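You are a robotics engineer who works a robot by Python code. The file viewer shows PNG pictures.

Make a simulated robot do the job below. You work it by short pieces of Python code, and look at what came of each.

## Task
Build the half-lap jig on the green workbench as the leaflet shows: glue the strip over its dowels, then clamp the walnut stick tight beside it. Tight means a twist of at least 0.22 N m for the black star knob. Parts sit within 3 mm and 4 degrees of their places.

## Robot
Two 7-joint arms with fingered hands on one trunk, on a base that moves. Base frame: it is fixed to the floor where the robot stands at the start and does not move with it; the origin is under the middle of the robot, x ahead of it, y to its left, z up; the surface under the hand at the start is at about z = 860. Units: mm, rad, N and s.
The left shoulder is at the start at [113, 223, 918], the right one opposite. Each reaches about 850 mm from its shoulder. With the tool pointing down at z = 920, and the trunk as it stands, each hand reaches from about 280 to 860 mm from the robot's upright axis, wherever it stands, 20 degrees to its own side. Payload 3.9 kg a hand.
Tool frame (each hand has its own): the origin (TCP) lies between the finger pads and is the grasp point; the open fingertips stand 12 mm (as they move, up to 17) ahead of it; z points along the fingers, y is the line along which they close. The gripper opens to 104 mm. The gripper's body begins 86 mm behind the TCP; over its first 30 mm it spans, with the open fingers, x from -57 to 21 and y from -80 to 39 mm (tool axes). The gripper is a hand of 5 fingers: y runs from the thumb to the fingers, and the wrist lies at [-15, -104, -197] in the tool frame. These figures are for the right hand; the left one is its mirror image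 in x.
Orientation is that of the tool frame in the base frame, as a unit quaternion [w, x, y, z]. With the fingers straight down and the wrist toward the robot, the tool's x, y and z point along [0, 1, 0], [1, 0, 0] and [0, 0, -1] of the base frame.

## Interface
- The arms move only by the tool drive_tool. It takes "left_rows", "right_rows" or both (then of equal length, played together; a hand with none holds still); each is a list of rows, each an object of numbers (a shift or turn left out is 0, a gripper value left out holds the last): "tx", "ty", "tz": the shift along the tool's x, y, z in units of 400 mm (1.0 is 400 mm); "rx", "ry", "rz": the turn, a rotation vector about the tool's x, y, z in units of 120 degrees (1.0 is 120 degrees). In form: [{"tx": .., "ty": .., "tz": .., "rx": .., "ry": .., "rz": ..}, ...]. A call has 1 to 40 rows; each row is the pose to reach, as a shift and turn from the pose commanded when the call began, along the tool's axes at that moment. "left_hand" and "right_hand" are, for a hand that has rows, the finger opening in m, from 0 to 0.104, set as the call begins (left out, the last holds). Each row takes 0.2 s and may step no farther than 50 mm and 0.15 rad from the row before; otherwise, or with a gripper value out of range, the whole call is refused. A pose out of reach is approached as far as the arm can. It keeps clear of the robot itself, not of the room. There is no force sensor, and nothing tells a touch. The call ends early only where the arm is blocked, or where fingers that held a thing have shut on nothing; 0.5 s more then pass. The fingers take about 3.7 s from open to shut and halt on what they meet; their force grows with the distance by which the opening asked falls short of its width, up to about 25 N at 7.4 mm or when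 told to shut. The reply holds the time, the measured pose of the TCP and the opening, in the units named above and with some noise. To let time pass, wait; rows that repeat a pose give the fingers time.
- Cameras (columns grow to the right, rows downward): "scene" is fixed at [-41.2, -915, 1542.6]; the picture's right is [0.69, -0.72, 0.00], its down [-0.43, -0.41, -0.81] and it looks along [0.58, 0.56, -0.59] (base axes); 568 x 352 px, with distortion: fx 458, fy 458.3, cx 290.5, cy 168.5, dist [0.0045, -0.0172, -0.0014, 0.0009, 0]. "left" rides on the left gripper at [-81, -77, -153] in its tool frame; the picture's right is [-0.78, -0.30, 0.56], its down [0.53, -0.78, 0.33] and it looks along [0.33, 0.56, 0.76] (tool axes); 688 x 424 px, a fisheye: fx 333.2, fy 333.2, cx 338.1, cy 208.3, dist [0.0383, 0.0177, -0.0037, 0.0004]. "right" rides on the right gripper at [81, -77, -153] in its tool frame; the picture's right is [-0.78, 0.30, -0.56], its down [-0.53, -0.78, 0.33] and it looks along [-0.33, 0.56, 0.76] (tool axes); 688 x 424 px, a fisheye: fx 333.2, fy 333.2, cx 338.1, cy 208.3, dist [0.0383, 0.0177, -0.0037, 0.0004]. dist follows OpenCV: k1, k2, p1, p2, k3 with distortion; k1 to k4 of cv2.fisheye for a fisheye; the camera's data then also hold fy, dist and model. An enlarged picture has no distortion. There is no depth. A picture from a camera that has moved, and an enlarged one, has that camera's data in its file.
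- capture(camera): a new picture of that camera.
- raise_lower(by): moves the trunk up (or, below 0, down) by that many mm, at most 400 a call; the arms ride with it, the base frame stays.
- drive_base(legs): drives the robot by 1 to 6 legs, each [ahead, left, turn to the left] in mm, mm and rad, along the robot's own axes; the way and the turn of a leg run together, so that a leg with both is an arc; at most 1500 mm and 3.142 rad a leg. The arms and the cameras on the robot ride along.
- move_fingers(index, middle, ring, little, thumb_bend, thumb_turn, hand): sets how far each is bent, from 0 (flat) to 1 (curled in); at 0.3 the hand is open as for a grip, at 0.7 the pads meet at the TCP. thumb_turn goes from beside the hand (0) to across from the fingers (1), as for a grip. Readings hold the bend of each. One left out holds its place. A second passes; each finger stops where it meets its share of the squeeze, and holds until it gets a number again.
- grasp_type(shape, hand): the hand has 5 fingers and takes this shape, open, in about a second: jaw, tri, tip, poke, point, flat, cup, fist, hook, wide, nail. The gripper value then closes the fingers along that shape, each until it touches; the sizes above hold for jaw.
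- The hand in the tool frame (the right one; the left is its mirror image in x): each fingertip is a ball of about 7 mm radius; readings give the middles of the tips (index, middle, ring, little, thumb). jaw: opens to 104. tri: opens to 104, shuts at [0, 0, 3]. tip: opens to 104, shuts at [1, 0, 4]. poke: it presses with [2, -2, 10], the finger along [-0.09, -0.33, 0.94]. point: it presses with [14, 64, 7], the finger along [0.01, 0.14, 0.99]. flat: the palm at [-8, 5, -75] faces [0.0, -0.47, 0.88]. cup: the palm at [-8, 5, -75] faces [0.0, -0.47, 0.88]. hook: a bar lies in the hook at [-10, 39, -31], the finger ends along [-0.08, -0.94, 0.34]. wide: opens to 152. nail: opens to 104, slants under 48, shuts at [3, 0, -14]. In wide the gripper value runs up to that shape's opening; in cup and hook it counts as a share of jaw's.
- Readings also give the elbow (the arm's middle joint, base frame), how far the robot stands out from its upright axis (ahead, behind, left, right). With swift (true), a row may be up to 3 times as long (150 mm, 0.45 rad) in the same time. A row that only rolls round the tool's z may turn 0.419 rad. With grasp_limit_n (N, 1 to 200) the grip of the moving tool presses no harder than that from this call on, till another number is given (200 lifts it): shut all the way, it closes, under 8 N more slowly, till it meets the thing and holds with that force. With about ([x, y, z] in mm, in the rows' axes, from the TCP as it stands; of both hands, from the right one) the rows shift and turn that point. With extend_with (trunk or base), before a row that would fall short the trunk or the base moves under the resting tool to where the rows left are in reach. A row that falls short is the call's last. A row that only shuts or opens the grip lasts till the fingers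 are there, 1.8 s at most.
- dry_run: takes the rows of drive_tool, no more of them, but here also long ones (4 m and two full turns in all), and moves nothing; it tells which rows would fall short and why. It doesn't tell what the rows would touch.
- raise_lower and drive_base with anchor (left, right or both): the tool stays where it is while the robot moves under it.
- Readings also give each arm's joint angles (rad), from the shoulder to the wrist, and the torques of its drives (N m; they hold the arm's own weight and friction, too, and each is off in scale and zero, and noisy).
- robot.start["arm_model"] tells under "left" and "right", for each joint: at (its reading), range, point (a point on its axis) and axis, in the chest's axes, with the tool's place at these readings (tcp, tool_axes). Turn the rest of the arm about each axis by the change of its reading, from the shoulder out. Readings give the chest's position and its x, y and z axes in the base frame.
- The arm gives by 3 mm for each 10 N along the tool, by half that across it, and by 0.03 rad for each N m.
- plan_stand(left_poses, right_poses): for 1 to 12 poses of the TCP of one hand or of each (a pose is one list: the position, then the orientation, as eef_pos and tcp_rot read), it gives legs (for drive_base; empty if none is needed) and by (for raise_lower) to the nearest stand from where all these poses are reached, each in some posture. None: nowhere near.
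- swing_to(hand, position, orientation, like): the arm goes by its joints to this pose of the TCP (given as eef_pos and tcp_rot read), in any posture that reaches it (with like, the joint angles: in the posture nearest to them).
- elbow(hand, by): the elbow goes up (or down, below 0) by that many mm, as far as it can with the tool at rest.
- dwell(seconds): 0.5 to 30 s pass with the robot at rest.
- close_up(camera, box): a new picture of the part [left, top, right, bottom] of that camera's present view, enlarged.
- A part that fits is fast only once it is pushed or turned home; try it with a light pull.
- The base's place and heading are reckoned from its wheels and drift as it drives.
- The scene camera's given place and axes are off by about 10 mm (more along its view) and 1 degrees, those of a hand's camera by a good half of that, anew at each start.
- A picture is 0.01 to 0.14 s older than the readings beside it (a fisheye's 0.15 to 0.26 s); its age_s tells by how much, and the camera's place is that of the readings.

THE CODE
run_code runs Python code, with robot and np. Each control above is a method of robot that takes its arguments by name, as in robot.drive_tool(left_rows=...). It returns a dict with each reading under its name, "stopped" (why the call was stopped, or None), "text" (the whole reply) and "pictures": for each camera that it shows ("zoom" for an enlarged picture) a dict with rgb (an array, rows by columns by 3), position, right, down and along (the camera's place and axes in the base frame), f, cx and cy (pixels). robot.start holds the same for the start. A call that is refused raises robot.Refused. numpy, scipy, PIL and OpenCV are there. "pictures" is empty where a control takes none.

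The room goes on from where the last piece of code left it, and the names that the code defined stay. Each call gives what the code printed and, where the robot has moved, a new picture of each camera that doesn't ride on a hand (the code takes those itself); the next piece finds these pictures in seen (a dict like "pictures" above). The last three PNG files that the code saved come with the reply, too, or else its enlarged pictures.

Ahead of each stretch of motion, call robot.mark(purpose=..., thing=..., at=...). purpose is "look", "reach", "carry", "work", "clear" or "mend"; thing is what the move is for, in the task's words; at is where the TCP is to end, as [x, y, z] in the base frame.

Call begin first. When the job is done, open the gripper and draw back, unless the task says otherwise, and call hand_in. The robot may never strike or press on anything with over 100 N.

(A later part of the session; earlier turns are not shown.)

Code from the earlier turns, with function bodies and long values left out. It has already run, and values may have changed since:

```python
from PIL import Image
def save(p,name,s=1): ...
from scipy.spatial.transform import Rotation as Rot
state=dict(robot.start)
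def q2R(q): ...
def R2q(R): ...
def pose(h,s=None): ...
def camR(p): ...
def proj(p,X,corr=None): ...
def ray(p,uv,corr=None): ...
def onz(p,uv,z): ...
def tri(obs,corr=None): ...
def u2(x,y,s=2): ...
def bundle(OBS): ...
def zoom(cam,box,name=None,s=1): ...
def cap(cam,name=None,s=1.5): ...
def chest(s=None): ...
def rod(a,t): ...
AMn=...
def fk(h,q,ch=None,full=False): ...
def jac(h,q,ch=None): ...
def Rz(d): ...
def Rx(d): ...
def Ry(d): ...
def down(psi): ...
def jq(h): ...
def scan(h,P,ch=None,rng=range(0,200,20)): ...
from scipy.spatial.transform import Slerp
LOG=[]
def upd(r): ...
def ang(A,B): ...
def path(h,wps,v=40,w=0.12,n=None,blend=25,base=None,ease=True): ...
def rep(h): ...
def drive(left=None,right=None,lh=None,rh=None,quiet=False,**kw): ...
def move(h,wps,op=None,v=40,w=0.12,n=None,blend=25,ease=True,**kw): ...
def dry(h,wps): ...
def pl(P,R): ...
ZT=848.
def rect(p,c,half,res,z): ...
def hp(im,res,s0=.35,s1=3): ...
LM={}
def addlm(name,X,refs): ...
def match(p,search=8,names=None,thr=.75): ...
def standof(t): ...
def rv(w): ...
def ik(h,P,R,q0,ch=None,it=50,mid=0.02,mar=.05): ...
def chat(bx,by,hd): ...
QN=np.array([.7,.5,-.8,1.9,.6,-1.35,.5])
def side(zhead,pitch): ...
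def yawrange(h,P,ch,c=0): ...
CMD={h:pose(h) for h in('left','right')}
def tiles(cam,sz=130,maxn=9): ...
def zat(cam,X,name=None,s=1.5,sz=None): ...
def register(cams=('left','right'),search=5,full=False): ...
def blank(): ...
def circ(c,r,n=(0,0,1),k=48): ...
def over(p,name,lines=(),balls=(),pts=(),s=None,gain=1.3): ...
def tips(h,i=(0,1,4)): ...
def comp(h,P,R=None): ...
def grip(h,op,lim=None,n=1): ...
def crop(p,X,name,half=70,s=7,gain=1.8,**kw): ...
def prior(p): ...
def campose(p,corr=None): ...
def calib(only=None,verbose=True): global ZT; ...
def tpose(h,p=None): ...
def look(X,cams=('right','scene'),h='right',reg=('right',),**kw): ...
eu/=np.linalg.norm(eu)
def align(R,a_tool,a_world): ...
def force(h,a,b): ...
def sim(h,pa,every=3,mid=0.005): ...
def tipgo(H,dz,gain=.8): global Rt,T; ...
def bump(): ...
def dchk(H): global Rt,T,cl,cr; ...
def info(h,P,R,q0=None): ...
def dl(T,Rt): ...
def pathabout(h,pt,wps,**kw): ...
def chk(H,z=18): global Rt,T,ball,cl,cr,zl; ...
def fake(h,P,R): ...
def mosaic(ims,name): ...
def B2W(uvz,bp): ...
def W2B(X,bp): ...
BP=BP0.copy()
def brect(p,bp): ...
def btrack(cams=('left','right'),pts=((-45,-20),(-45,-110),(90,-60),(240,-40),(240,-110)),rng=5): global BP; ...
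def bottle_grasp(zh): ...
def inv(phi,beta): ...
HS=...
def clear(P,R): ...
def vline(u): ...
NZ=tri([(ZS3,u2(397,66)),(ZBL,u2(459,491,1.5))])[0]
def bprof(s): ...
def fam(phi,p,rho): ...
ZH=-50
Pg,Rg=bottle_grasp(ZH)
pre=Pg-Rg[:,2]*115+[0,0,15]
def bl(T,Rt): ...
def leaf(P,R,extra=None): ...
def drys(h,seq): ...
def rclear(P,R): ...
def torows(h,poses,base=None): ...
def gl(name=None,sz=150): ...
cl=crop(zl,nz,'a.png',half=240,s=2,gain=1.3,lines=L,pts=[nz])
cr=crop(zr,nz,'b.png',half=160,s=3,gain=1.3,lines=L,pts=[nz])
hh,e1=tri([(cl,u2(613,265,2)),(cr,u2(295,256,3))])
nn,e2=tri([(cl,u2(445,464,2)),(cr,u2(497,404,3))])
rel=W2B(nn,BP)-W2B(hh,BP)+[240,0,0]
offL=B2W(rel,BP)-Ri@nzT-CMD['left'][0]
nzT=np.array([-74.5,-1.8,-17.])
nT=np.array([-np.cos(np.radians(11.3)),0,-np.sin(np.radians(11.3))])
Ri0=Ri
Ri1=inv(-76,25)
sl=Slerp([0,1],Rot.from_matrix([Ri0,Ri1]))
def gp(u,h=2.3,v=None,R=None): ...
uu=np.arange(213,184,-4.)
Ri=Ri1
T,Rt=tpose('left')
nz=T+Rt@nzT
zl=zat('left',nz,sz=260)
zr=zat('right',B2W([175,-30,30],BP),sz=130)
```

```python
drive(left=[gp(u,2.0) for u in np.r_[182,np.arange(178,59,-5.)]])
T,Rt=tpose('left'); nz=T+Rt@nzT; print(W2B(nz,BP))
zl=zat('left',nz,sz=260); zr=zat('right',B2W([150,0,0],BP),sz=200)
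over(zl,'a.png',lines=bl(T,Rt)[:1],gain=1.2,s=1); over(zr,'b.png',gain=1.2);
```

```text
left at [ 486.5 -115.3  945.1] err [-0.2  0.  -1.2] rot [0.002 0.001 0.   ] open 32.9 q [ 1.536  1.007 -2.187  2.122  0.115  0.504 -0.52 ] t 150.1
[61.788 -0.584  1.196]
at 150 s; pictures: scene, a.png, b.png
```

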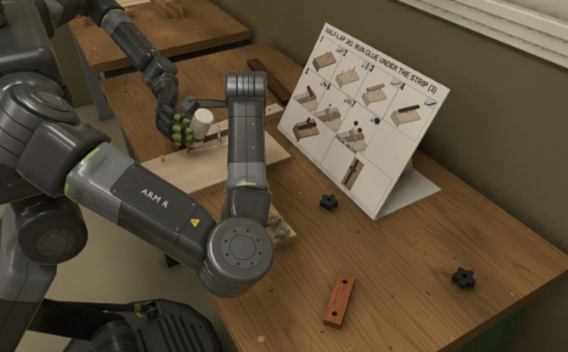

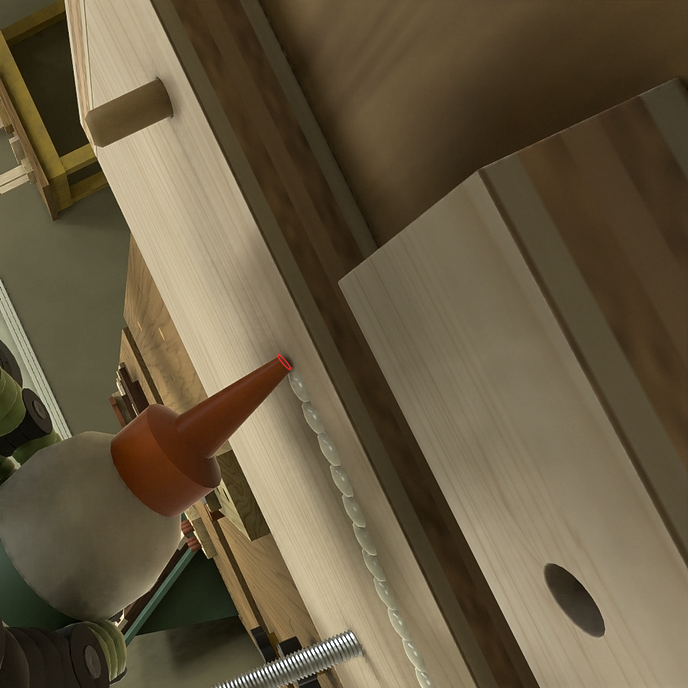

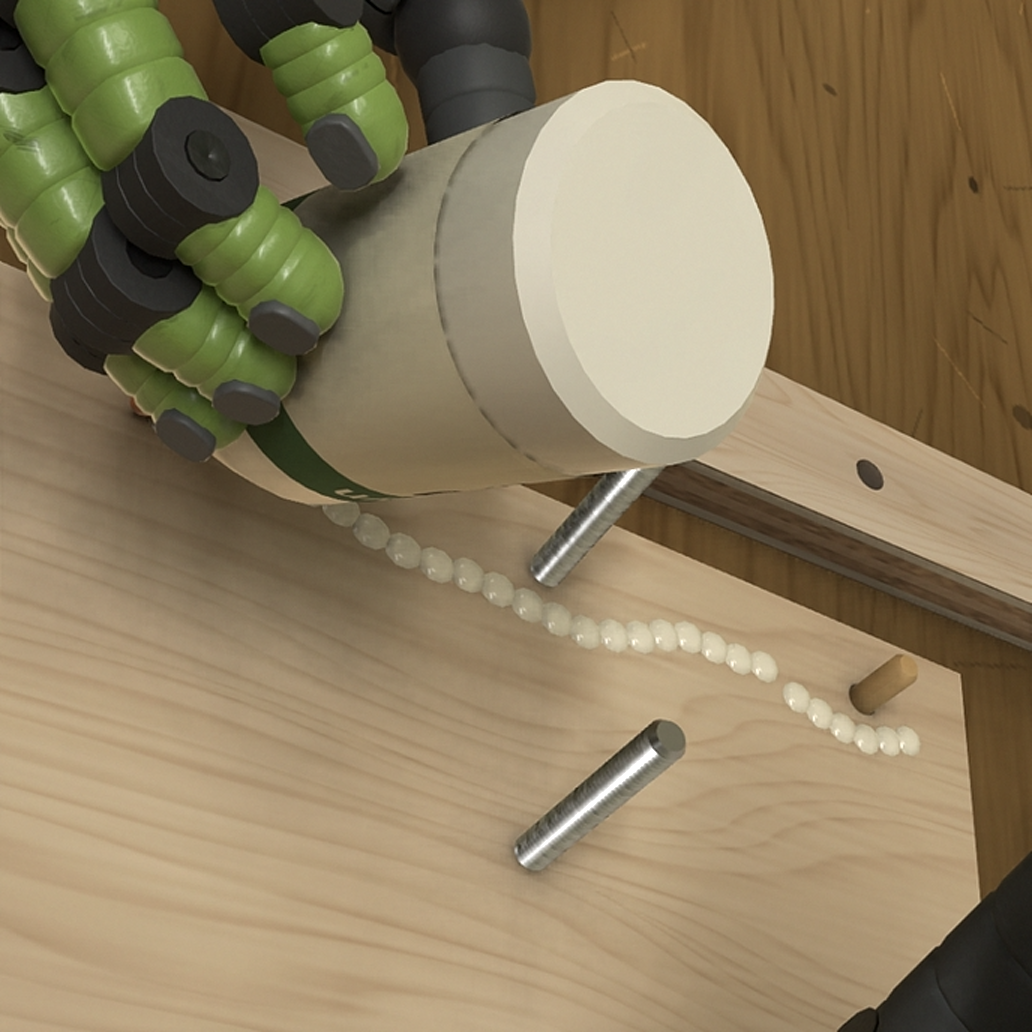

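```python
drive(left=[gp(u,2.9,vline(u)-.8) for u in np.r_[60,np.arange(56,-30,-5.)]]+[gp(-31,3.5,-3),gp(-31,12,-3),gp(-28,28,-3)])
robot.mark(purpose='carry',thing='glue bottle',at=Pg.round().tolist())
Rb=side(ZH,11.3)
W=[(B2W([20,0,65],BP),fam(-74,24,165)),(B2W([110,10,110],BP),fam(-70,35,120)),(B2W([190,40,135],BP),fam(-64,32,75)),(B2W([290,170,175],BP),fam(-54,16,20)),(NZ+[0,0,40],Rb),(NZ+[0,0,9],Rb)]
pa=pathabout('left',nzT,W,v=36,w=.135)
print(len(pa),np.min([clear(*p) for p in pa],0).round(),round(min(leaf(*p) for p in pa)),round(min(rclear(*p) for p in pa)),drys('left',pa[:40]),max(np.linalg.norm(a[0]-b[0]) for a,b in zip(pa,pa[1:])),max(ang(a[1],b[1]) for a,b in zip(pa,pa[1:])))
print([int((P+R@(nzT-145*nT))[2]) for P,R in pa]); sim('left',pa,every=8,mid=0); cap('right','a.png');
```

```text
left at [398.4 -87.3 972.9] err [-1.1  1.7  0.6] rot [0.002 0.001 0.   ] open 32.9 q [ 1.552  1.166 -2.271  2.45   0.007  0.307 -0.527] t 155.1
34 [11. 56. 53. 92. 81. 73. 23. 98. 99.] 111 69 every row is in reach 22.70040391040986 0.13112825234113148
[1034, 1037, 1041, 1046, 1052, 1056, 1056, 1054, 1050, 1044, 1038, 1030, 1022, 1013, 1003, 993, 983, 972, 962, 953, 945, 937, 930, 924, 920, 917, 914, 907, 903, 898, 889, 879, 871, 868]
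0 [402. -89. 973.] [ 1.54  1.15 -2.25  2.44  0.02  0.3  -0.52] 0.0 elbow [ 488.  384. 1180.] wrist [ 458.  115. 1045.]
8 [ 541. -101. 1010.] [ 1.64  1.13 -2.14  2.15  0.49  0.5  -0.07] 0.0 elbow [ 494.  378. 1196.] wrist [ 563.  116. 1061.]
16 [666. -59. 995.] [ 1.27  1.19 -1.85  2.    1.43  0.55 -0.15] 0.0 elbow [ 473.  393. 1151.] wrist [ 581.  147. 1011.]
24 [751.  21. 980.] [ 1.08  1.19 -1.74  1.97  2.17  0.91  0.05] 0.0 elbow [ 466.  395. 1129.] wrist [571. 154. 978.]
32 [807.  76. 940.] [ 1.03  1.14 -1.66  1.83  2.52  0.91  0.39] 0.0 elbow [ 471.  386. 1116.] wrist [601. 159. 964.]
33 [807.  76. 937.] [ 1.02  1.14 -1.66  1.82  2.51  0.91  0.4 ] 0.0 elbow [ 471.  385. 1115.] wrist [601. 159. 961.]
at 155 s; pictures: scene, a.png
```

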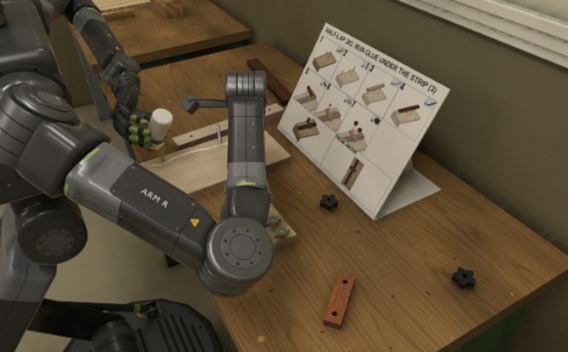

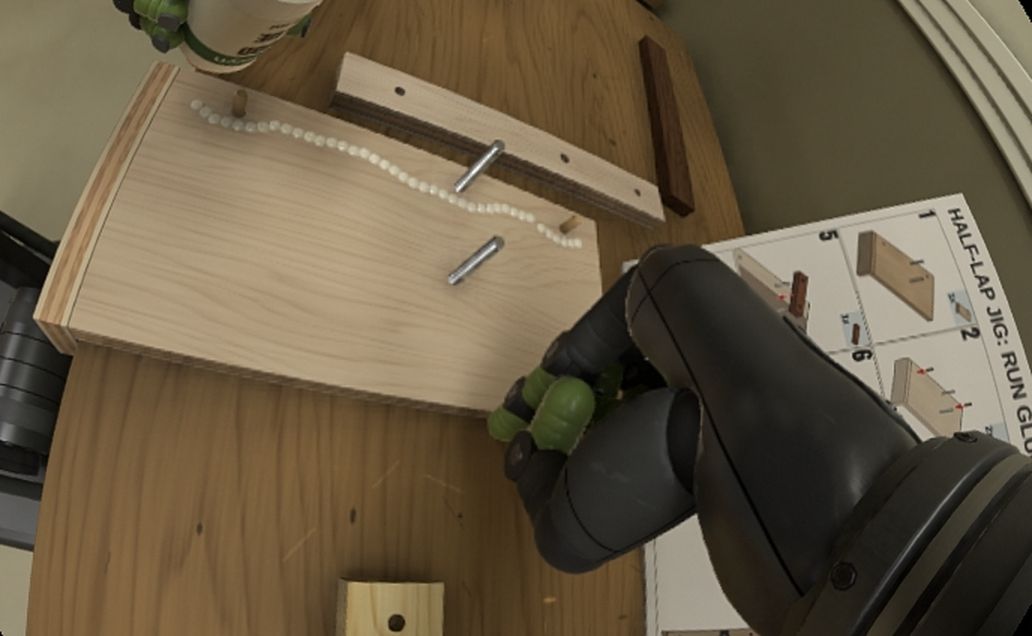

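```python
drive(left=pa+[pa[-1]],lh=0,grasp_limit_n=9)
register(); T,Rt=tpose('left'); print(T+Rt@nzT-NZ,Rt@nT)
zl=zat('left',T+[0,0,35],sz=190); over(zl,'a.png',lines=bl(T,Rt),gain=1,s=1); zr=zat('right',T+[0,0,5],sz=125); over(zr,'b.png',lines=bl(T,Rt),gain=1);
```

```text
left at [805.6  75.8 936.9] err [-1.5  0.2 -0.5] rot [-0.001  0.     0.001] open 31.8 q [ 1.073  1.147 -1.726  1.833  2.508  0.929  0.433] t 162.3
[5, 0, 1, 4, 6, 2, 2, 1, 0, 5]
('right', 162.3) 20 med 0.07 bad 0 vs tcp [-0.5  1.6 -0.5] vs cam [-0.8 -1.4  0.8] [-0.2  0.4  0.6]
('left', 162.3) 6 med 0.02 bad 0 vs tcp [1.2 0.5 1.3] vs cam [-0.6 -1.3  0.1] [ 1.1 -0.6 -2.3]
[-0.251  0.674  9.734] [-0.    -0.001  1.   ]
at 162 s; pictures: scene, a.png, b.png
```

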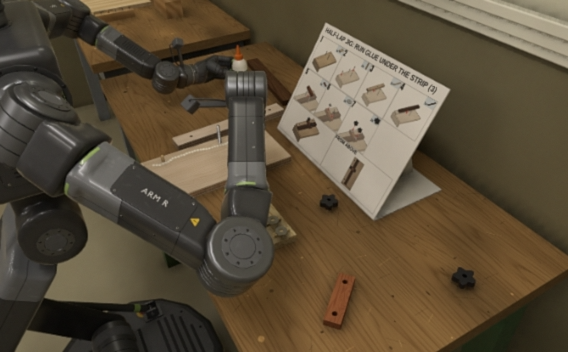

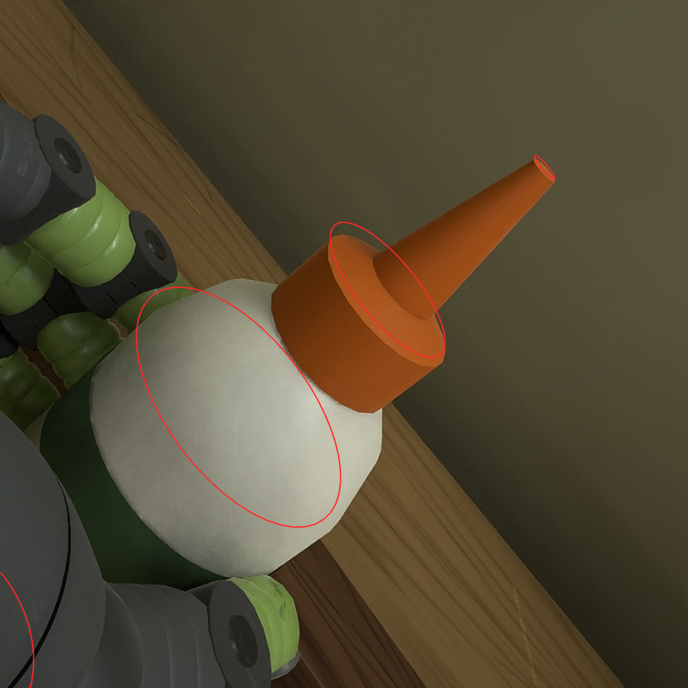

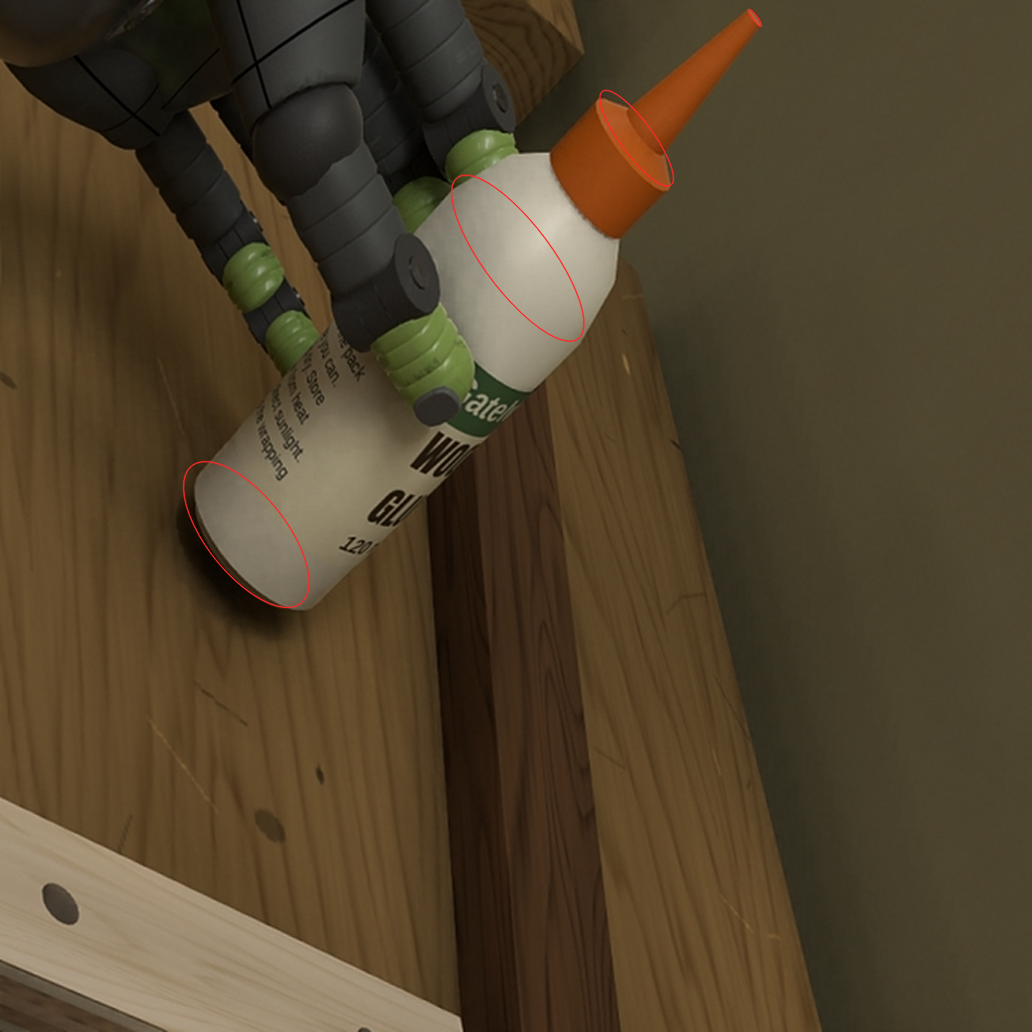

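```python
import inspect
print(pose('left'), CMD['left'])
```

```text
(array([805.6,  75.8, 936.9]), array([[-0.126,  0.765,  0.631],
       [ 0.149,  0.644, -0.751],
       [-0.981, -0.001, -0.195]])) (array([807.063,  75.586, 937.445]), array([[-0.126,  0.766,  0.63 ],
       [ 0.15 ,  0.643, -0.751],
       [-0.981,  0.   , -0.196]]))
at 162 s; pictures: none, as the robot has not moved
```

```python
ps=cap('scene','a_scene.png',2); pr=cap('right','a_right.png',1.5); pl=cap('left','a_left.png',1.5)
print(Pg, pre, QN)
```

```text
[804.034  76.396 928.118] [730.833 163.634 959.123] [ 0.7   0.5  -0.8   1.9   0.6  -1.35  0.5 ]
at 162 s; pictures: a_scene.png, a_right.png, a_left.png
```

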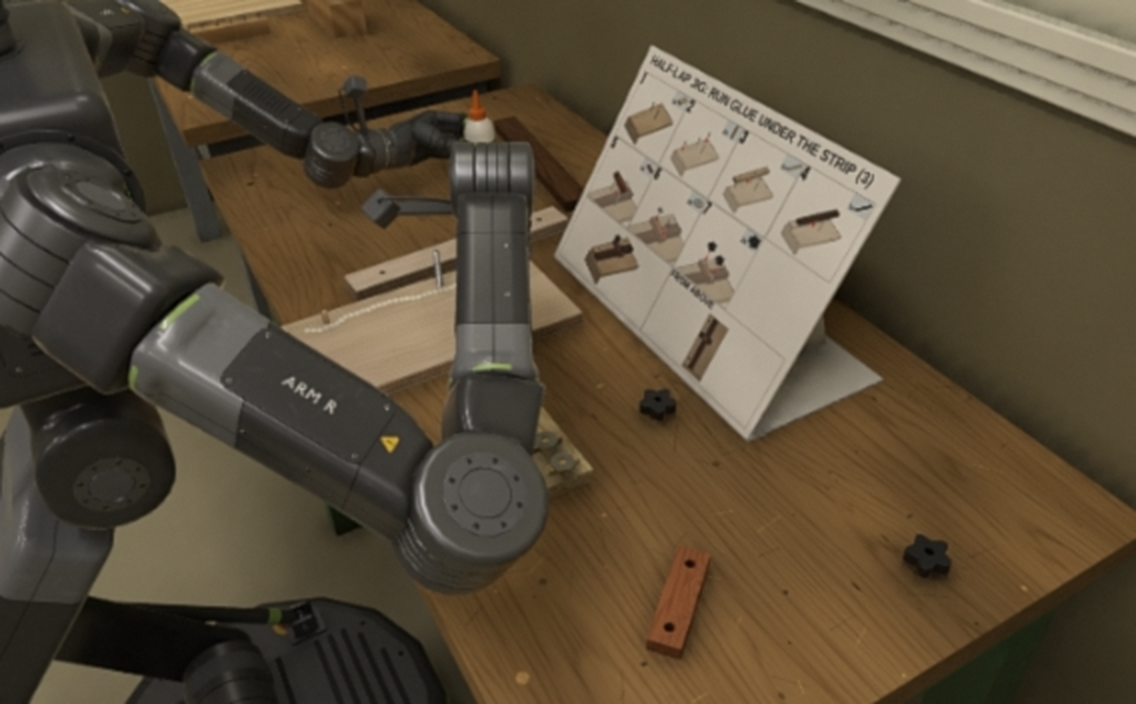

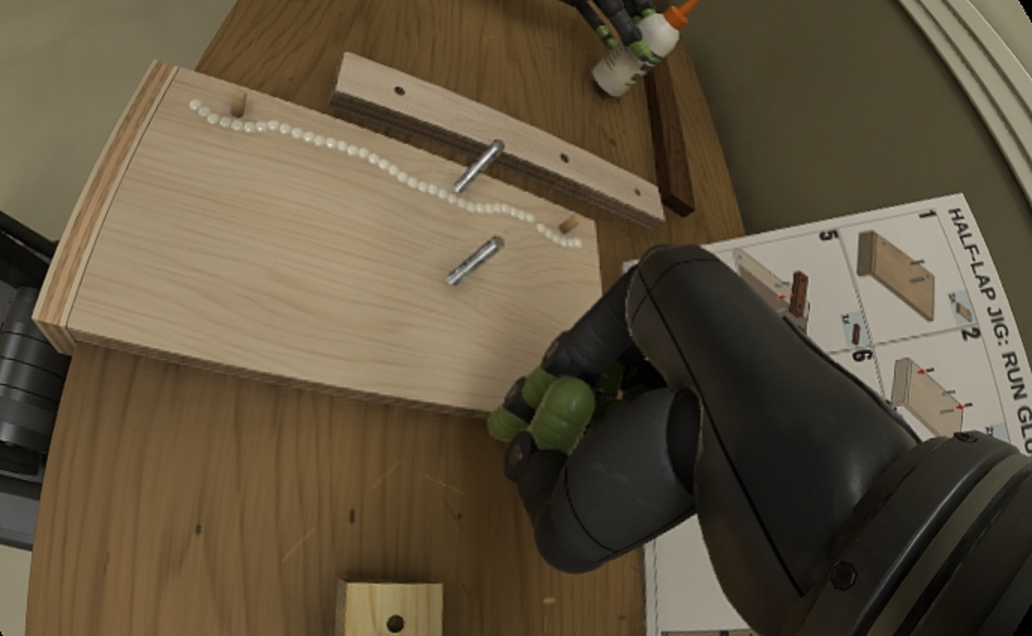

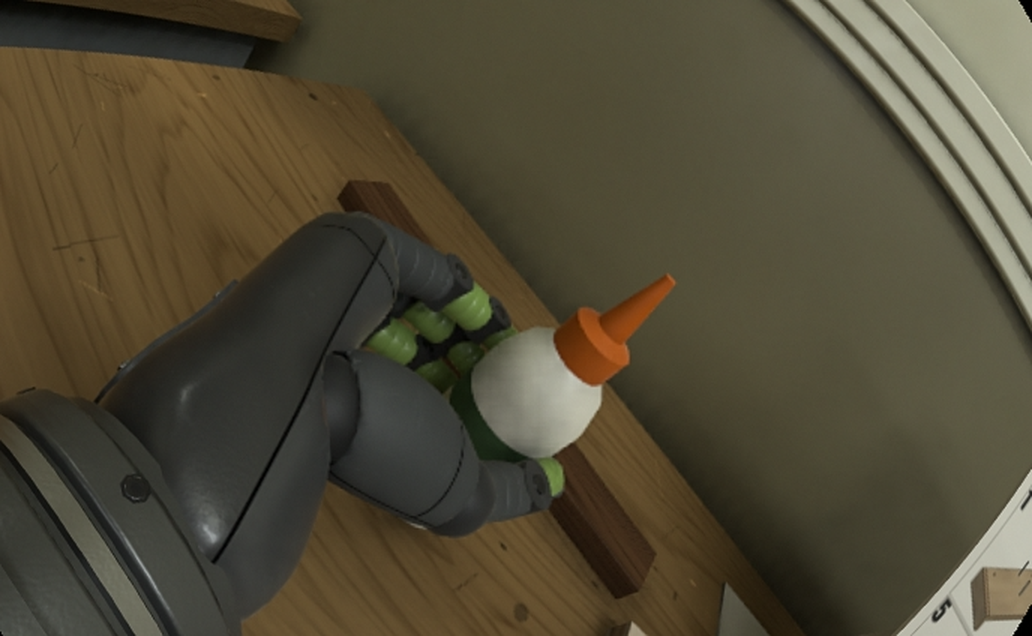

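```python
P0,R0=CMD['left']; Pd=P0-[0,0,10.5]
robot.mark(purpose='carry',thing='glue bottle',at=[float(v) for v in Pd])
r=drive(left=[(P0-[0,0,4],R0),(P0-[0,0,7.5],R0),(P0-[0,0,9.5],R0),(Pd,R0)])
print(force('left',LOG[-2],LOG[-1]))
z=zat('right',[804,76,905],'z1.png',sz=130)
```

```text
left at [807.3  75.7 927.9] err [0.2 0.1 1. ] rot [ 0.002 -0.003 -0.001] open 31.8 q [ 1.052  1.129 -1.726  1.805  2.482  0.932  0.456] t 163.3
(array([ 0.2,  0.5, -4. ]), array([-2.3 ,  0.11, -1.75, -0.69,  0.24, -0.36, -0.11]))
at 163 s; pictures: scene, z1.png
```

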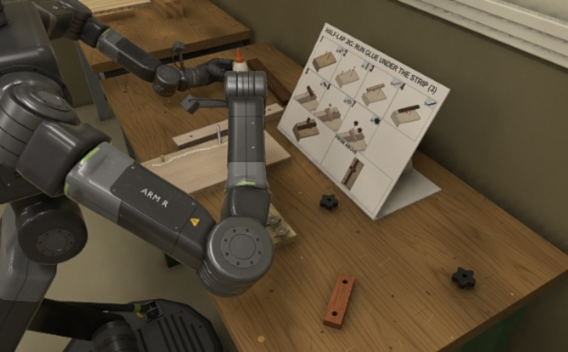

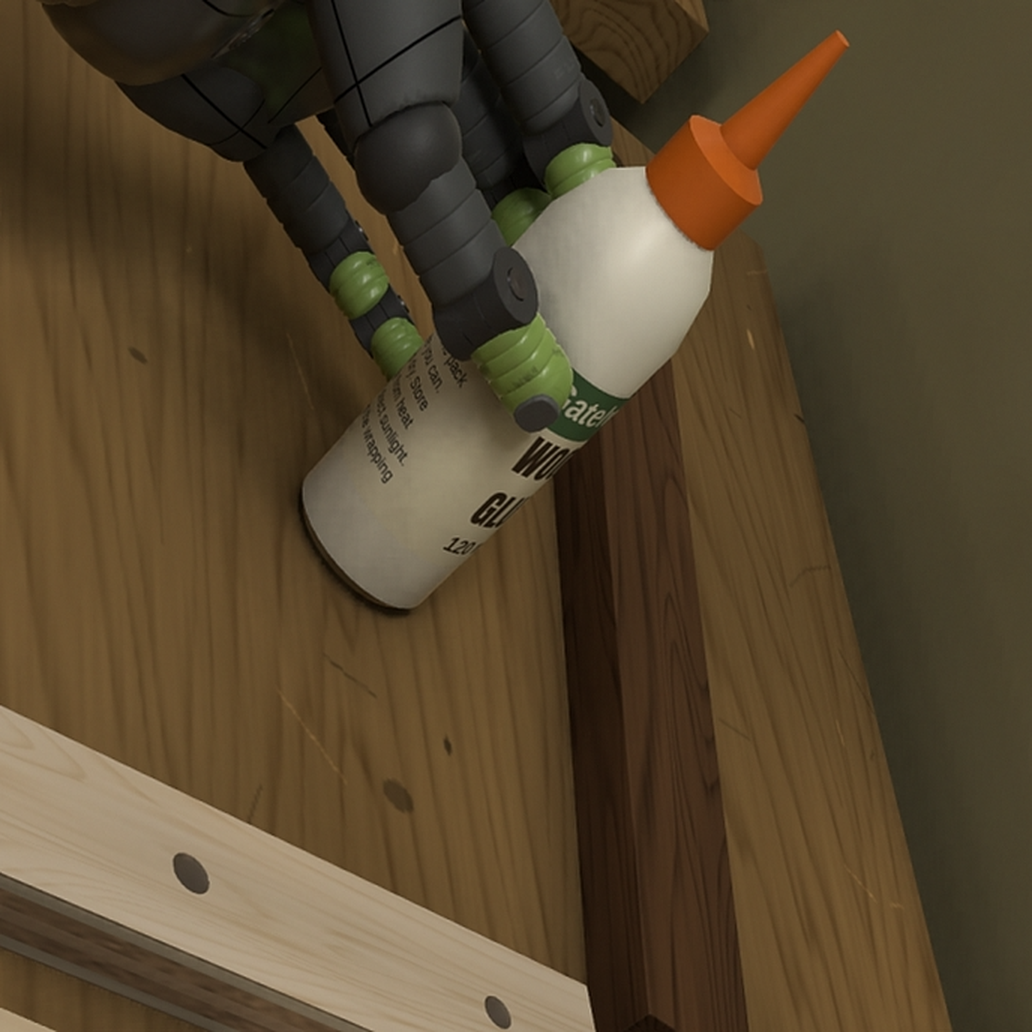

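```python
P0,R0=CMD['left']; Pb=P0-R0[:,2]*118+[0,0,8]
robot.mark(purpose='clear',thing='glue bottle',at=[float(v) for v in Pb])
grip('left',74)
z=zat('right',[804,76,905],'z1.png',sz=130)
```

```text
left at [808.2  76.2 927.2] err [1.1 0.6 0.3] rot [ 0. -0. -0.] open 74.8 q [ 1.051  1.127 -1.726  1.803  2.482  0.93   0.457] t 164.8
[[-6.0, 43.4, 3.9], [11.3, 43.9, 3.3], [26.1, 45.6, 0.1], [42.7, 46.3, -13.5], [-1.0, -44.7, 2.9]]
at 165 s; pictures: scene, z1.png
```

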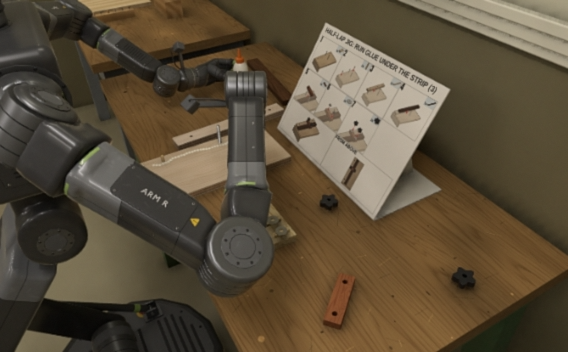

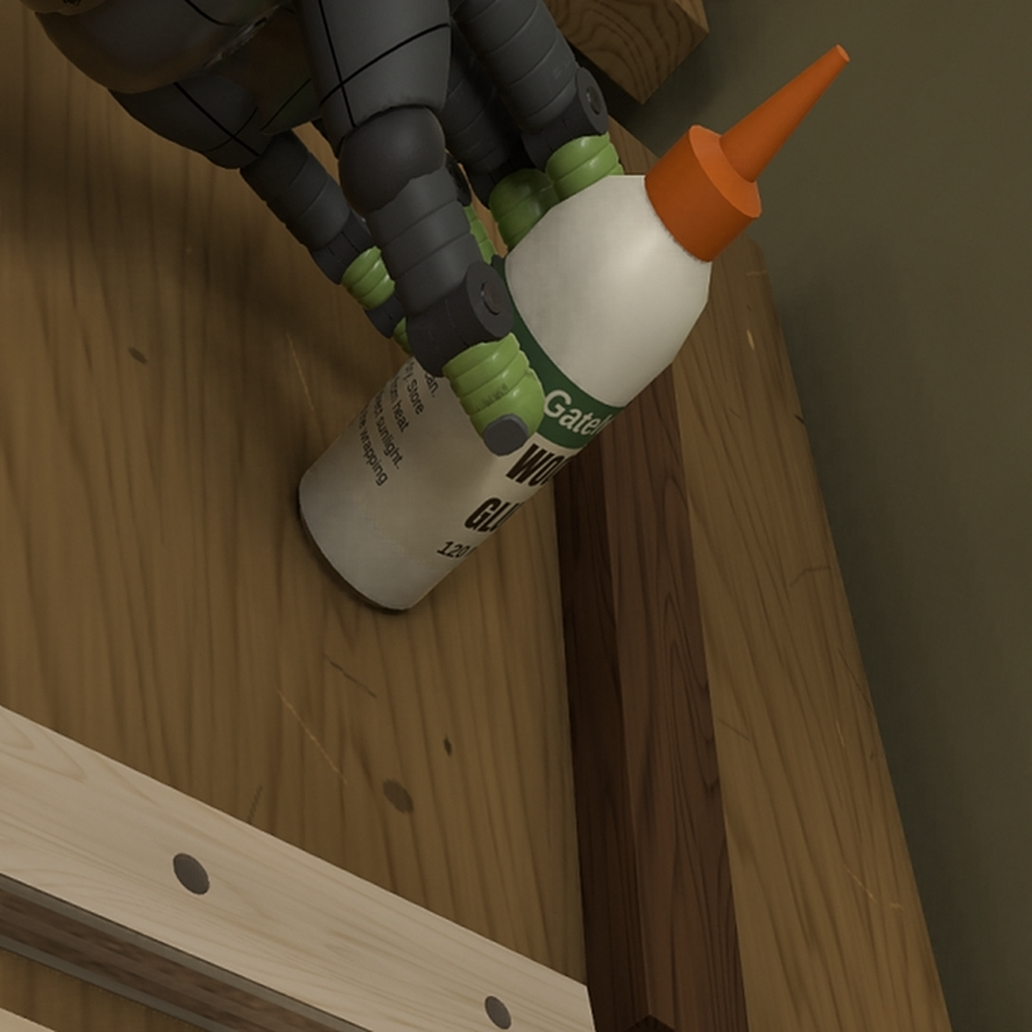

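```python
print(AMn['left']['lo'],AMn['left']['hi'])
T1,T2,T3=[LM[k]['X'] for k in('T1','T2','T3')]; print(T1,T2,T3)
sd=(T3-T1); sd[2]=0; sd/=np.linalg.norm(sd); sa=np.degrees(np.arctan2(sd[1],sd[0])); SC=T1+sd*115; print(sa,SC)
Rs=down(sa-90)
qb=info('left',Pb,R0)
for z in (960,874):
    qa=info('left',[SC[0],SC[1],z],Rs,QN); qc=info('left',[SC[0],SC[1],z],Rs,qb)
pa=path('left',[(Pb,R0),([SC[0],SC[1],960],Rs)])
sim('left',pa,2); print(drys('left',pa))
```

```text
[-1.152 -0.401 -2.566  0.035 -2.862 -2.007 -3.002] [2.967 2.566 2.566 2.513 2.862 2.007 3.002]
[533.668 -21.637 877.978] [678.885 -58.99  878.128] [765.923 -81.892 878.141]
-14.543758635092852 [644.983 -50.516 877.978]
[ 0.97  1.48 -1.73  2.06  2.31  0.9   0.57] 0.0 elbow [ 396.  448. 1169.] u 238.0 wrist [527. 248. 982.] u 424.0 cam [ 587.  218. 1067.] u 491.0
[ 0.95  0.73 -0.79  1.72  1.58 -1.45 -0.73] 0.0 elbow [ 524.  284. 1060.] u 410.0 wrist [ 686.   47. 1157.] u 637.0 cam [ 586.   44. 1113.] u 543.0
[ 1.64  0.88 -1.78  1.72  2.06 -0.93 -0.87] 0.0 elbow [ 546.  311. 1207.] u 423.0 wrist [ 686.   47. 1157.] u 637.0 cam [ 586.   44. 1113.] u 543.0
[ 0.83  0.73 -0.86  1.65  1.51 -1.3  -0.87] 0.0 elbow [ 506.  288. 1033.] u 392.0 wrist [ 686.   47. 1071.] u 637.0 cam [ 586.   44. 1027.] u 543.0
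[ 1.61  0.81 -2.02  1.65  2.16 -0.71 -1.05] 0.0 elbow [ 557.  290. 1197.] u 439.0 wrist [ 686.   47. 1071.] u 637.0 cam [ 586.   44. 1027.] u 543.0
0 [805.  78. 928.] [ 1.04  1.13 -1.71  1.81  2.49  0.93  0.44] 0.0 elbow [ 474.  384. 1115.] wrist [599. 161. 952.]
2 [790.  96. 934.] [ 1.01  1.2  -1.69  1.87  2.46  0.93  0.45] 0.0 elbow [ 458.  400. 1123.] wrist [584. 179. 958.]
4 [759. 133. 947.] [ 0.96  1.35 -1.67  1.98  2.39  0.91  0.5 ] 0.0 elbow [ 425.  429. 1145.] wrist [553. 216. 971.]
6 [730. 157. 958.] [ 0.91  1.48 -1.67  2.05  2.23  0.85  0.57] 0.0 elbow [ 394.  449. 1168.] wrist [529. 253. 980.]
8 [722. 138. 958.] [ 0.9   1.49 -1.65  2.    2.    0.73  0.59] 0.0 elbow [ 392.  449. 1170.] wrist [540. 266. 979.]
10 [714. 119. 958.] [ 0.9   1.49 -1.61  1.95  1.73  0.6   0.66] 0.0 elbow [ 393.  449. 1170.] wrist [555. 274. 984.]
12 [706. 100. 959.] [ 0.93  1.48 -1.58  1.91  1.41  0.49  0.8 ] 0.0 elbow [ 396.  448. 1170.] wrist [575. 277. 994.]
14 [699.  81. 959.] [ 0.99  1.46 -1.57  1.87  0.98  0.39  1.07] 0.0 elbow [ 404.  444. 1168.] wrist [ 597.  274. 1008.]
16 [691.  62. 959.] [ 1.14  1.42 -1.63  1.83  0.46  0.37  1.44] 0.0 elbow [ 417.  437. 1169.] wrist [ 620.  263. 1027.]
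18 [683.  43. 959.] [ 1.33  1.36 -1.76  1.81  0.01  0.41  1.75] 0.0 elbow [ 435.  427. 1174.] wrist [ 642.  243. 1049.]
20 [675.  24. 959.] [ 1.49  1.29 -1.86  1.79 -0.31  0.48  1.95] 0.0 elbow [ 458.  412. 1184.] wrist [ 661.  216. 1073.]
22 [668.   5. 960.] [ 1.61  1.2  -1.92  1.77 -0.54  0.56  2.07] 0.0 elbow [ 482.  392. 1196.] wrist [ 676.  181. 1097.]
24 [660. -14. 960.] [ 1.69  1.09 -1.96  1.76 -0.71  0.66  2.14] 0.0 elbow [ 507.  367. 1210.] wrist [ 686.  139. 1120.]
26 [653. -32. 960.] [ 1.74  0.98 -1.97  1.74 -0.84  0.75  2.18] 0.0 elbow [ 528.  339. 1223.] wrist [ 689.   96. 1140.]
28 [648. -44. 960.] [ 1.77  0.9  -1.97  1.73 -0.92  0.81  2.2 ] 0.0 elbow [ 541.  318. 1230.] wrist [ 688.   65. 1151.]
30 [645. -50. 960.] [ 1.76  0.86 -1.95  1.72 -0.97  0.85  2.21] 0.0 elbow [ 547.  307. 1232.] wrist [ 686.   49. 1157.]
31 [645. -51. 960.] [ 1.76  0.86 -1.94  1.72 -0.98  0.86  2.21] 0.0 elbow [ 547.  306. 1231.] wrist [ 686.   47. 1157.]
every row is in reach
at 165 s; pictures: scene
```

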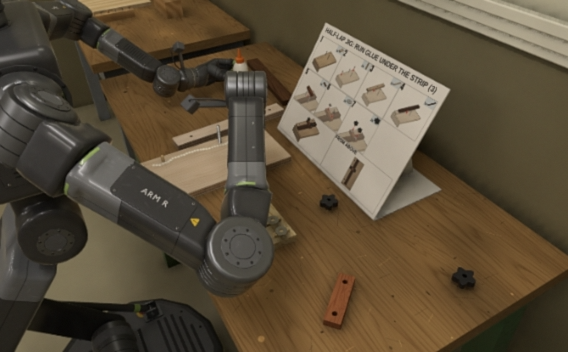

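```python
def bclear(P,R,h='left'):
    H=HS.copy()
    if h=='right': H[:,0]*=-1
    X=P+H[:,:3]@R.T; r=H[:,3]
    dz=np.maximum(X[:,2]-1005,0); return (np.hypot(np.maximum(np.hypot(X[:,0]-805,X[:,1]-76)-23,0),dz)-r).min(), (X[:,2]-r).min()-ZT
Pa=np.array([SC[0],SC[1],0])+np.r_[-Rs[:2,1]*15,965]
for q0 in ([0.95,0.73,-0.79,1.72,1.58,-1.45,-0.73],[1.3,0.8,-1.3,1.72,1.8,-1.2,-0.8]):
    qa=info('left',Pa,Rs,q0)
    for s in np.linspace(0,1,11):
        p,r=fk('left',qb+(qa-qb)*s)[:2]; print(round(s,1),p.round(),np.round(bclear(p,r)),round(rclear(p,r)))
```

```text
[ 0.96  0.77 -0.79  1.72  1.61 -1.45 -0.76] 0.0 elbow [ 522.  295. 1067.] u 405.0 wrist [ 689.   61. 1162.] u 636.0 cam [ 590.   59. 1118.] u 542.0
0.0 [733. 164. 958.] [82. 50.] 385
0.1 [731.  93. 960.] [26. 59.] 330
0.2 [718.  33. 963.] [19. 68.] 282
0.3 [700. -14. 964.] [27. 77.] 233
0.4 [680. -47. 964.] [50. 84.] 188
0.5 [663. -68. 962.] [72. 81.] 156
0.6 [650. -77. 960.] [88. 79.] 140
0.7 [643. -77. 958.] [92. 78.] 139
0.8 [642. -69. 958.] [98. 80.] 148
0.9 [644. -55. 960.] [104.  85.] 150
1.0 [649. -36. 965.] [110.  94.] 161
[ 1.28  0.9  -1.26  1.72  1.84 -1.19 -0.8 ] 0.0 elbow [ 534.  320. 1139.] u 408.0 wrist [ 689.   61. 1162.] u 636.0 cam [ 590.   59. 1118.] u 542.0
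0.0 [733. 164. 958.] [82. 50.] 385
0.1 [733. 105. 956.] [30. 55.] 341
0.2 [725.  54. 955.] [14. 60.] 302
0.3 [711.  12. 955.] [11. 66.] 260
0.4 [695. -20. 953.] [34. 73.] 218
0.5 [679. -42. 952.] [49. 71.] 185
0.6 [665. -54. 950.] [68. 69.] 164
0.7 [654. -59. 950.] [80. 70.] 157
0.8 [648. -56. 951.] [88. 74.] 162
0.9 [647. -48. 956.] [98. 81.] 158
1.0 [649. -36. 965.] [110.  94.] 161
at 165 s; pictures: none, as the robot has not moved
```

```python
P0,R0=CMD['left']
W1=P0-R0[:,2]*70+[0,0,4]; Pb=np.array([675,150,985.])
pa=path('left',[(W1,R0),(Pb,R0)],v=35)
print([np.round(bclear(*p)).tolist() for p in pa])
qb=info('left',Pb,R0); qa=info('left',Pa,Rs,[0.95,0.73,-0.79,1.72,1.58,-1.45,-0.73])
for s in np.linspace(0,1,11):
    p,r=fk('left',qb+(qa-qb)*s)[:2]; print(round(s,1),p.round(),np.round(bclear(p,r)),round(rclear(p,r)),clear(p,r)[[1,3]].round())
print(drys('left',pa))
```

```text
[[-5.0, 21.0], [10.0, 29.0], [33.0, 37.0], [54.0, 48.0], [76.0, 61.0], [99.0, 72.0], [108.0, 77.0]]
[ 0.95  1.58 -1.76  2.3   2.32  1.02  0.48] 0.0 elbow [ 372.  459. 1186.] u 211.0 wrist [ 469.  233. 1009.] u 373.0 cam [ 530.  203. 1094.] u 441.0
[ 0.96  0.77 -0.79  1.72  1.61 -1.45 -0.76] 0.0 elbow [ 522.  295. 1067.] u 405.0 wrist [ 689.   61. 1162.] u 636.0 cam [ 590.   59. 1118.] u 542.0
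0.0 [675. 150. 985.] [108.  77.] 350 [236. 305.]
0.1 [676.  81. 986.] [71. 85.] 296 [183. 251.]
0.2 [667.  23. 987.] [64. 92.] 249 [138. 203.]
0.3 [653. -22. 985.] [71. 99.] 203 [101. 165.]
0.4 [639. -53. 981.] [91. 99.] 163 [ 75. 138.]
0.5 [628. -72. 975.] [105.  92.] 137 [ 60. 123.]
0.6 [624. -80. 969.] [113.  86.] 127 [ 57. 109.]
0.7 [625. -79. 964.] [108.  83.] 131 [ 62. 103.]
0.8 [631. -70. 961.] [107.  83.] 139 [ 61. 106.]
0.9 [640. -55. 961.] [109.  87.] 146 [ 68. 114.]
1.0 [649. -36. 965.] [110.  94.] 161 [ 76. 129.]
every row is in reach
at 165 s; pictures: scene
```

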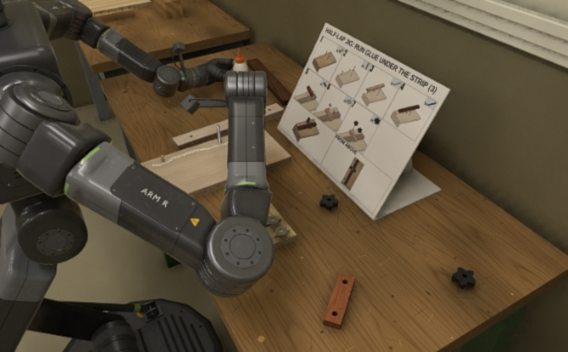

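```python
robot.mark(purpose='clear',thing='glue bottle',at=[float(v) for v in Pb])
drive(left=pa)
robot.mark(purpose='reach',thing='strip',at=[float(SC[0]),float(SC[1]),874.])
r=robot.swing_to(hand='left',position=[float(v) for v in Pa],orientation=[float(v) for v in R2q(Rs)],like=[float(v) for v in qa]); CMD['left']=(Pa,Rs); upd(r); print(r['stopped']); rep('left')
r=robot.grasp_type(shape='tri',hand='left'); upd(r); print(state['left_fingertips']); rep('left'); rep('right'); print(chest(state))
pl=cap('left','a_left.png'); pr=cap('right','a_right.png')
```

```text
left at [673.6 149.8 983.4] err [-1.4 -0.2 -1.6] rot [ 0.001 -0.002 -0.002] open 75.1 q [ 0.923  1.581 -1.744  2.292  2.307  1.019  0.49 ] t 167.1
None
left at [649.5 -35.7 964.6] err [ 0.7  0.3 -0.4] rot [-0.004  0.003 -0.003] open 75.2 q [ 0.944  0.778 -0.768  1.73   1.616 -1.459 -0.764] t 171.5
[[-9.3, 56.6, 3.3], [8.7, 59.0, 3.8], [25.4, -6.9, -52.2], [36.8, -8.8, -57.3], [0.2, -58.7, 2.2]]
left at [649.4 -35.8 964.6] err [ 0.6  0.2 -0.4] rot [-0.004  0.003 -0.003] open 97.2 q [ 0.944  0.778 -0.768  1.73   1.616 -1.459 -0.764] t 172.4
right at [ 500.8 -264.5  959.9] err [ 0.8  0.5 -0.1] rot [ 0.001 -0.003 -0.005] open 0.1 q [ 0.843  0.766 -0.815  2.147  1.276 -1.339 -0.108] t 172.4
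(array([ 155. ,  -53. , 1202.4]), array([[ 0.952,  0.307,  0.022],
       [-0.307,  0.952, -0.007],
       [-0.023, -0.   ,  1.   ]]))
at 174 s; pictures: scene, a_left.png, a_right.png
```

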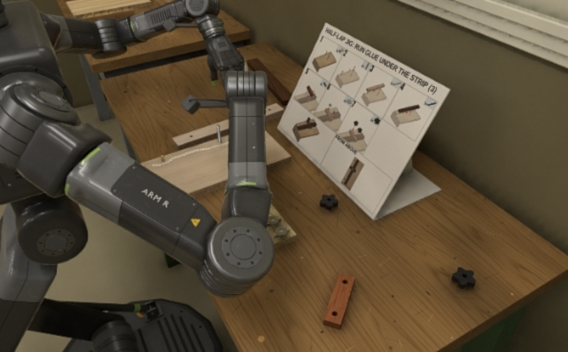

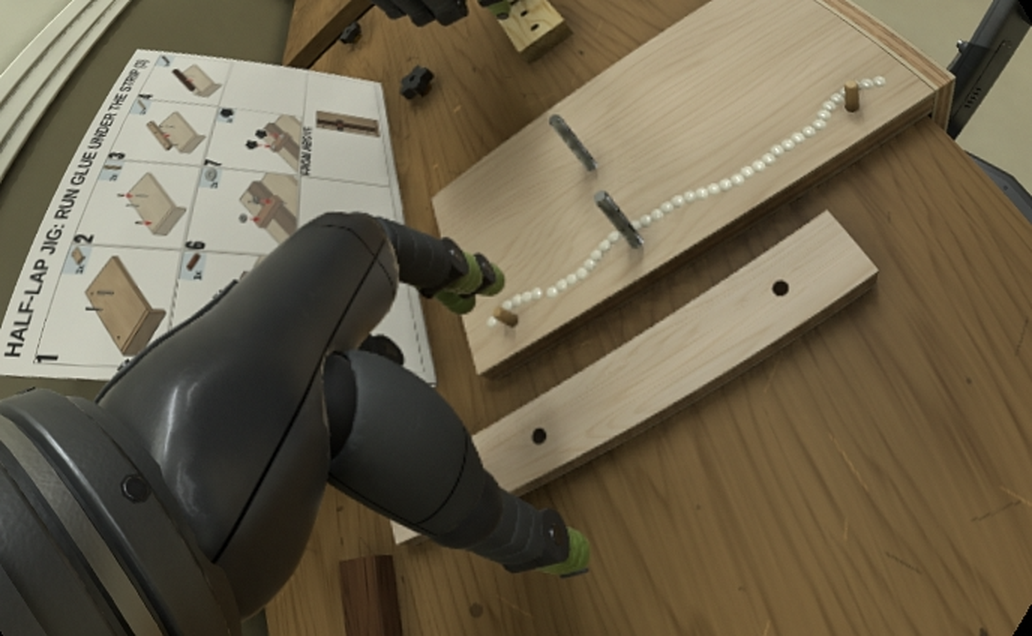

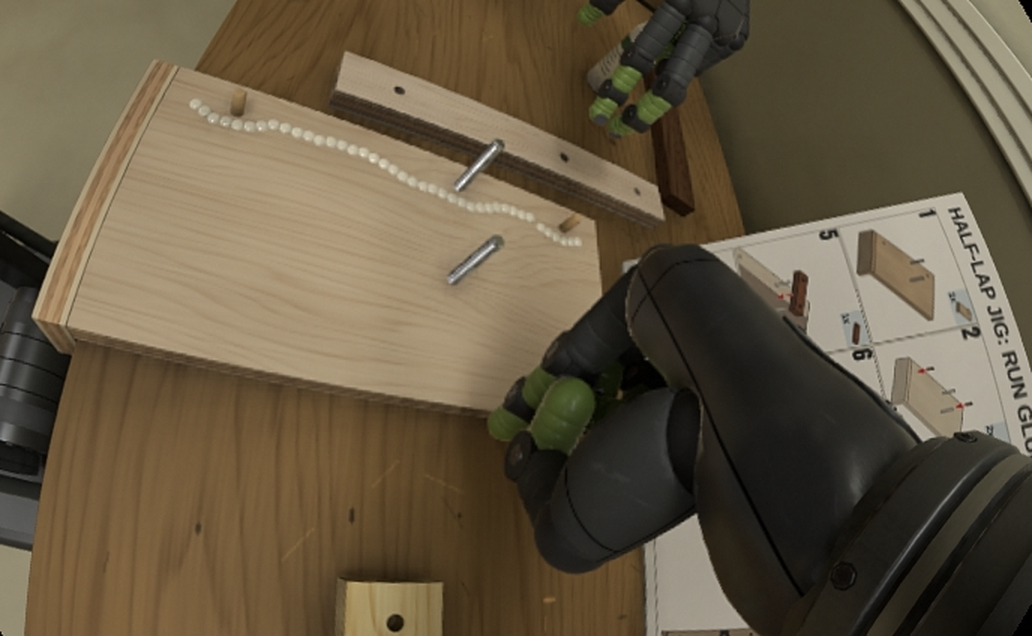

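```python
V=register(); btrack()
def box(F,u0,u1,v0,v1,z0,z1):
    t=[F([u,v,z1]) for u,v in((u0,v0),(u1,v0),(u1,v1),(u0,v1),(u0,v0))]; b=[F([u,v,z0]) for u,v in((u0,v0),(u1,v0),(u1,v1),(u0,v1),(u0,v0))]
    den=lambda L: np.concatenate([np.linspace(a,c,30) for a,c in zip(L,L[1:])])
    return [den(t),den(b)]+[np.array([a,c]) for a,c in zip(t,b)]
Z={}
for n,X in dict(d1=B2W([0,0,10],BP),s1=B2W([150,0,40],BP),d2=B2W([240,0,10],BP)).items():
    for c in('left','right'): Z[n,c]=zat(c,X)
ez=np.array([0,0,1.]); ims=[]
TOP=dict(d1=B2W([0,0,17],BP),s1=B2W([149.7,-.3,52.2],BP),d2=B2W([240,0,17],BP)); Q={}
for c in('left','right'):
    for n in TOP:
        X=TOP[n]; Q[n,c]=crop(Z[n,c],X-[0,0,5],None,half=85,s=3,gain=1.6,lines=[circ(X,3,ez),circ(X-[0,0,17],4,ez)]); ims.append(Q[n,c]['im'])
Image.fromarray(np.vstack([np.hstack(ims[:3]),np.hstack(ims[3:])])).save('m.png')
print(state['time_s'])
```

```text
[5, 6, 1, 1, 0, 1, 1, 2, 6, 2, 2, 1, 0, 3]
('right', 172.4) 16 med 0.08 bad 0 vs tcp [ 0.9  0.3 -0.3] vs cam [1.2 0.  1.3] [-0.7  0.4  0.7]
('left', 172.4) 15 med 0.10 bad 1 vs tcp [ 0.1  0.8 -0. ] vs cam [ 0.1 -0.4  0.4] [ 0.1 -0.3 -0.1]
board [420.633 -57.735] -17.382241453931314 moved [-0.129  0.784  0.242] score 0.6410157680511475 10
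172.4
at 201 s; pictures: m.png
```

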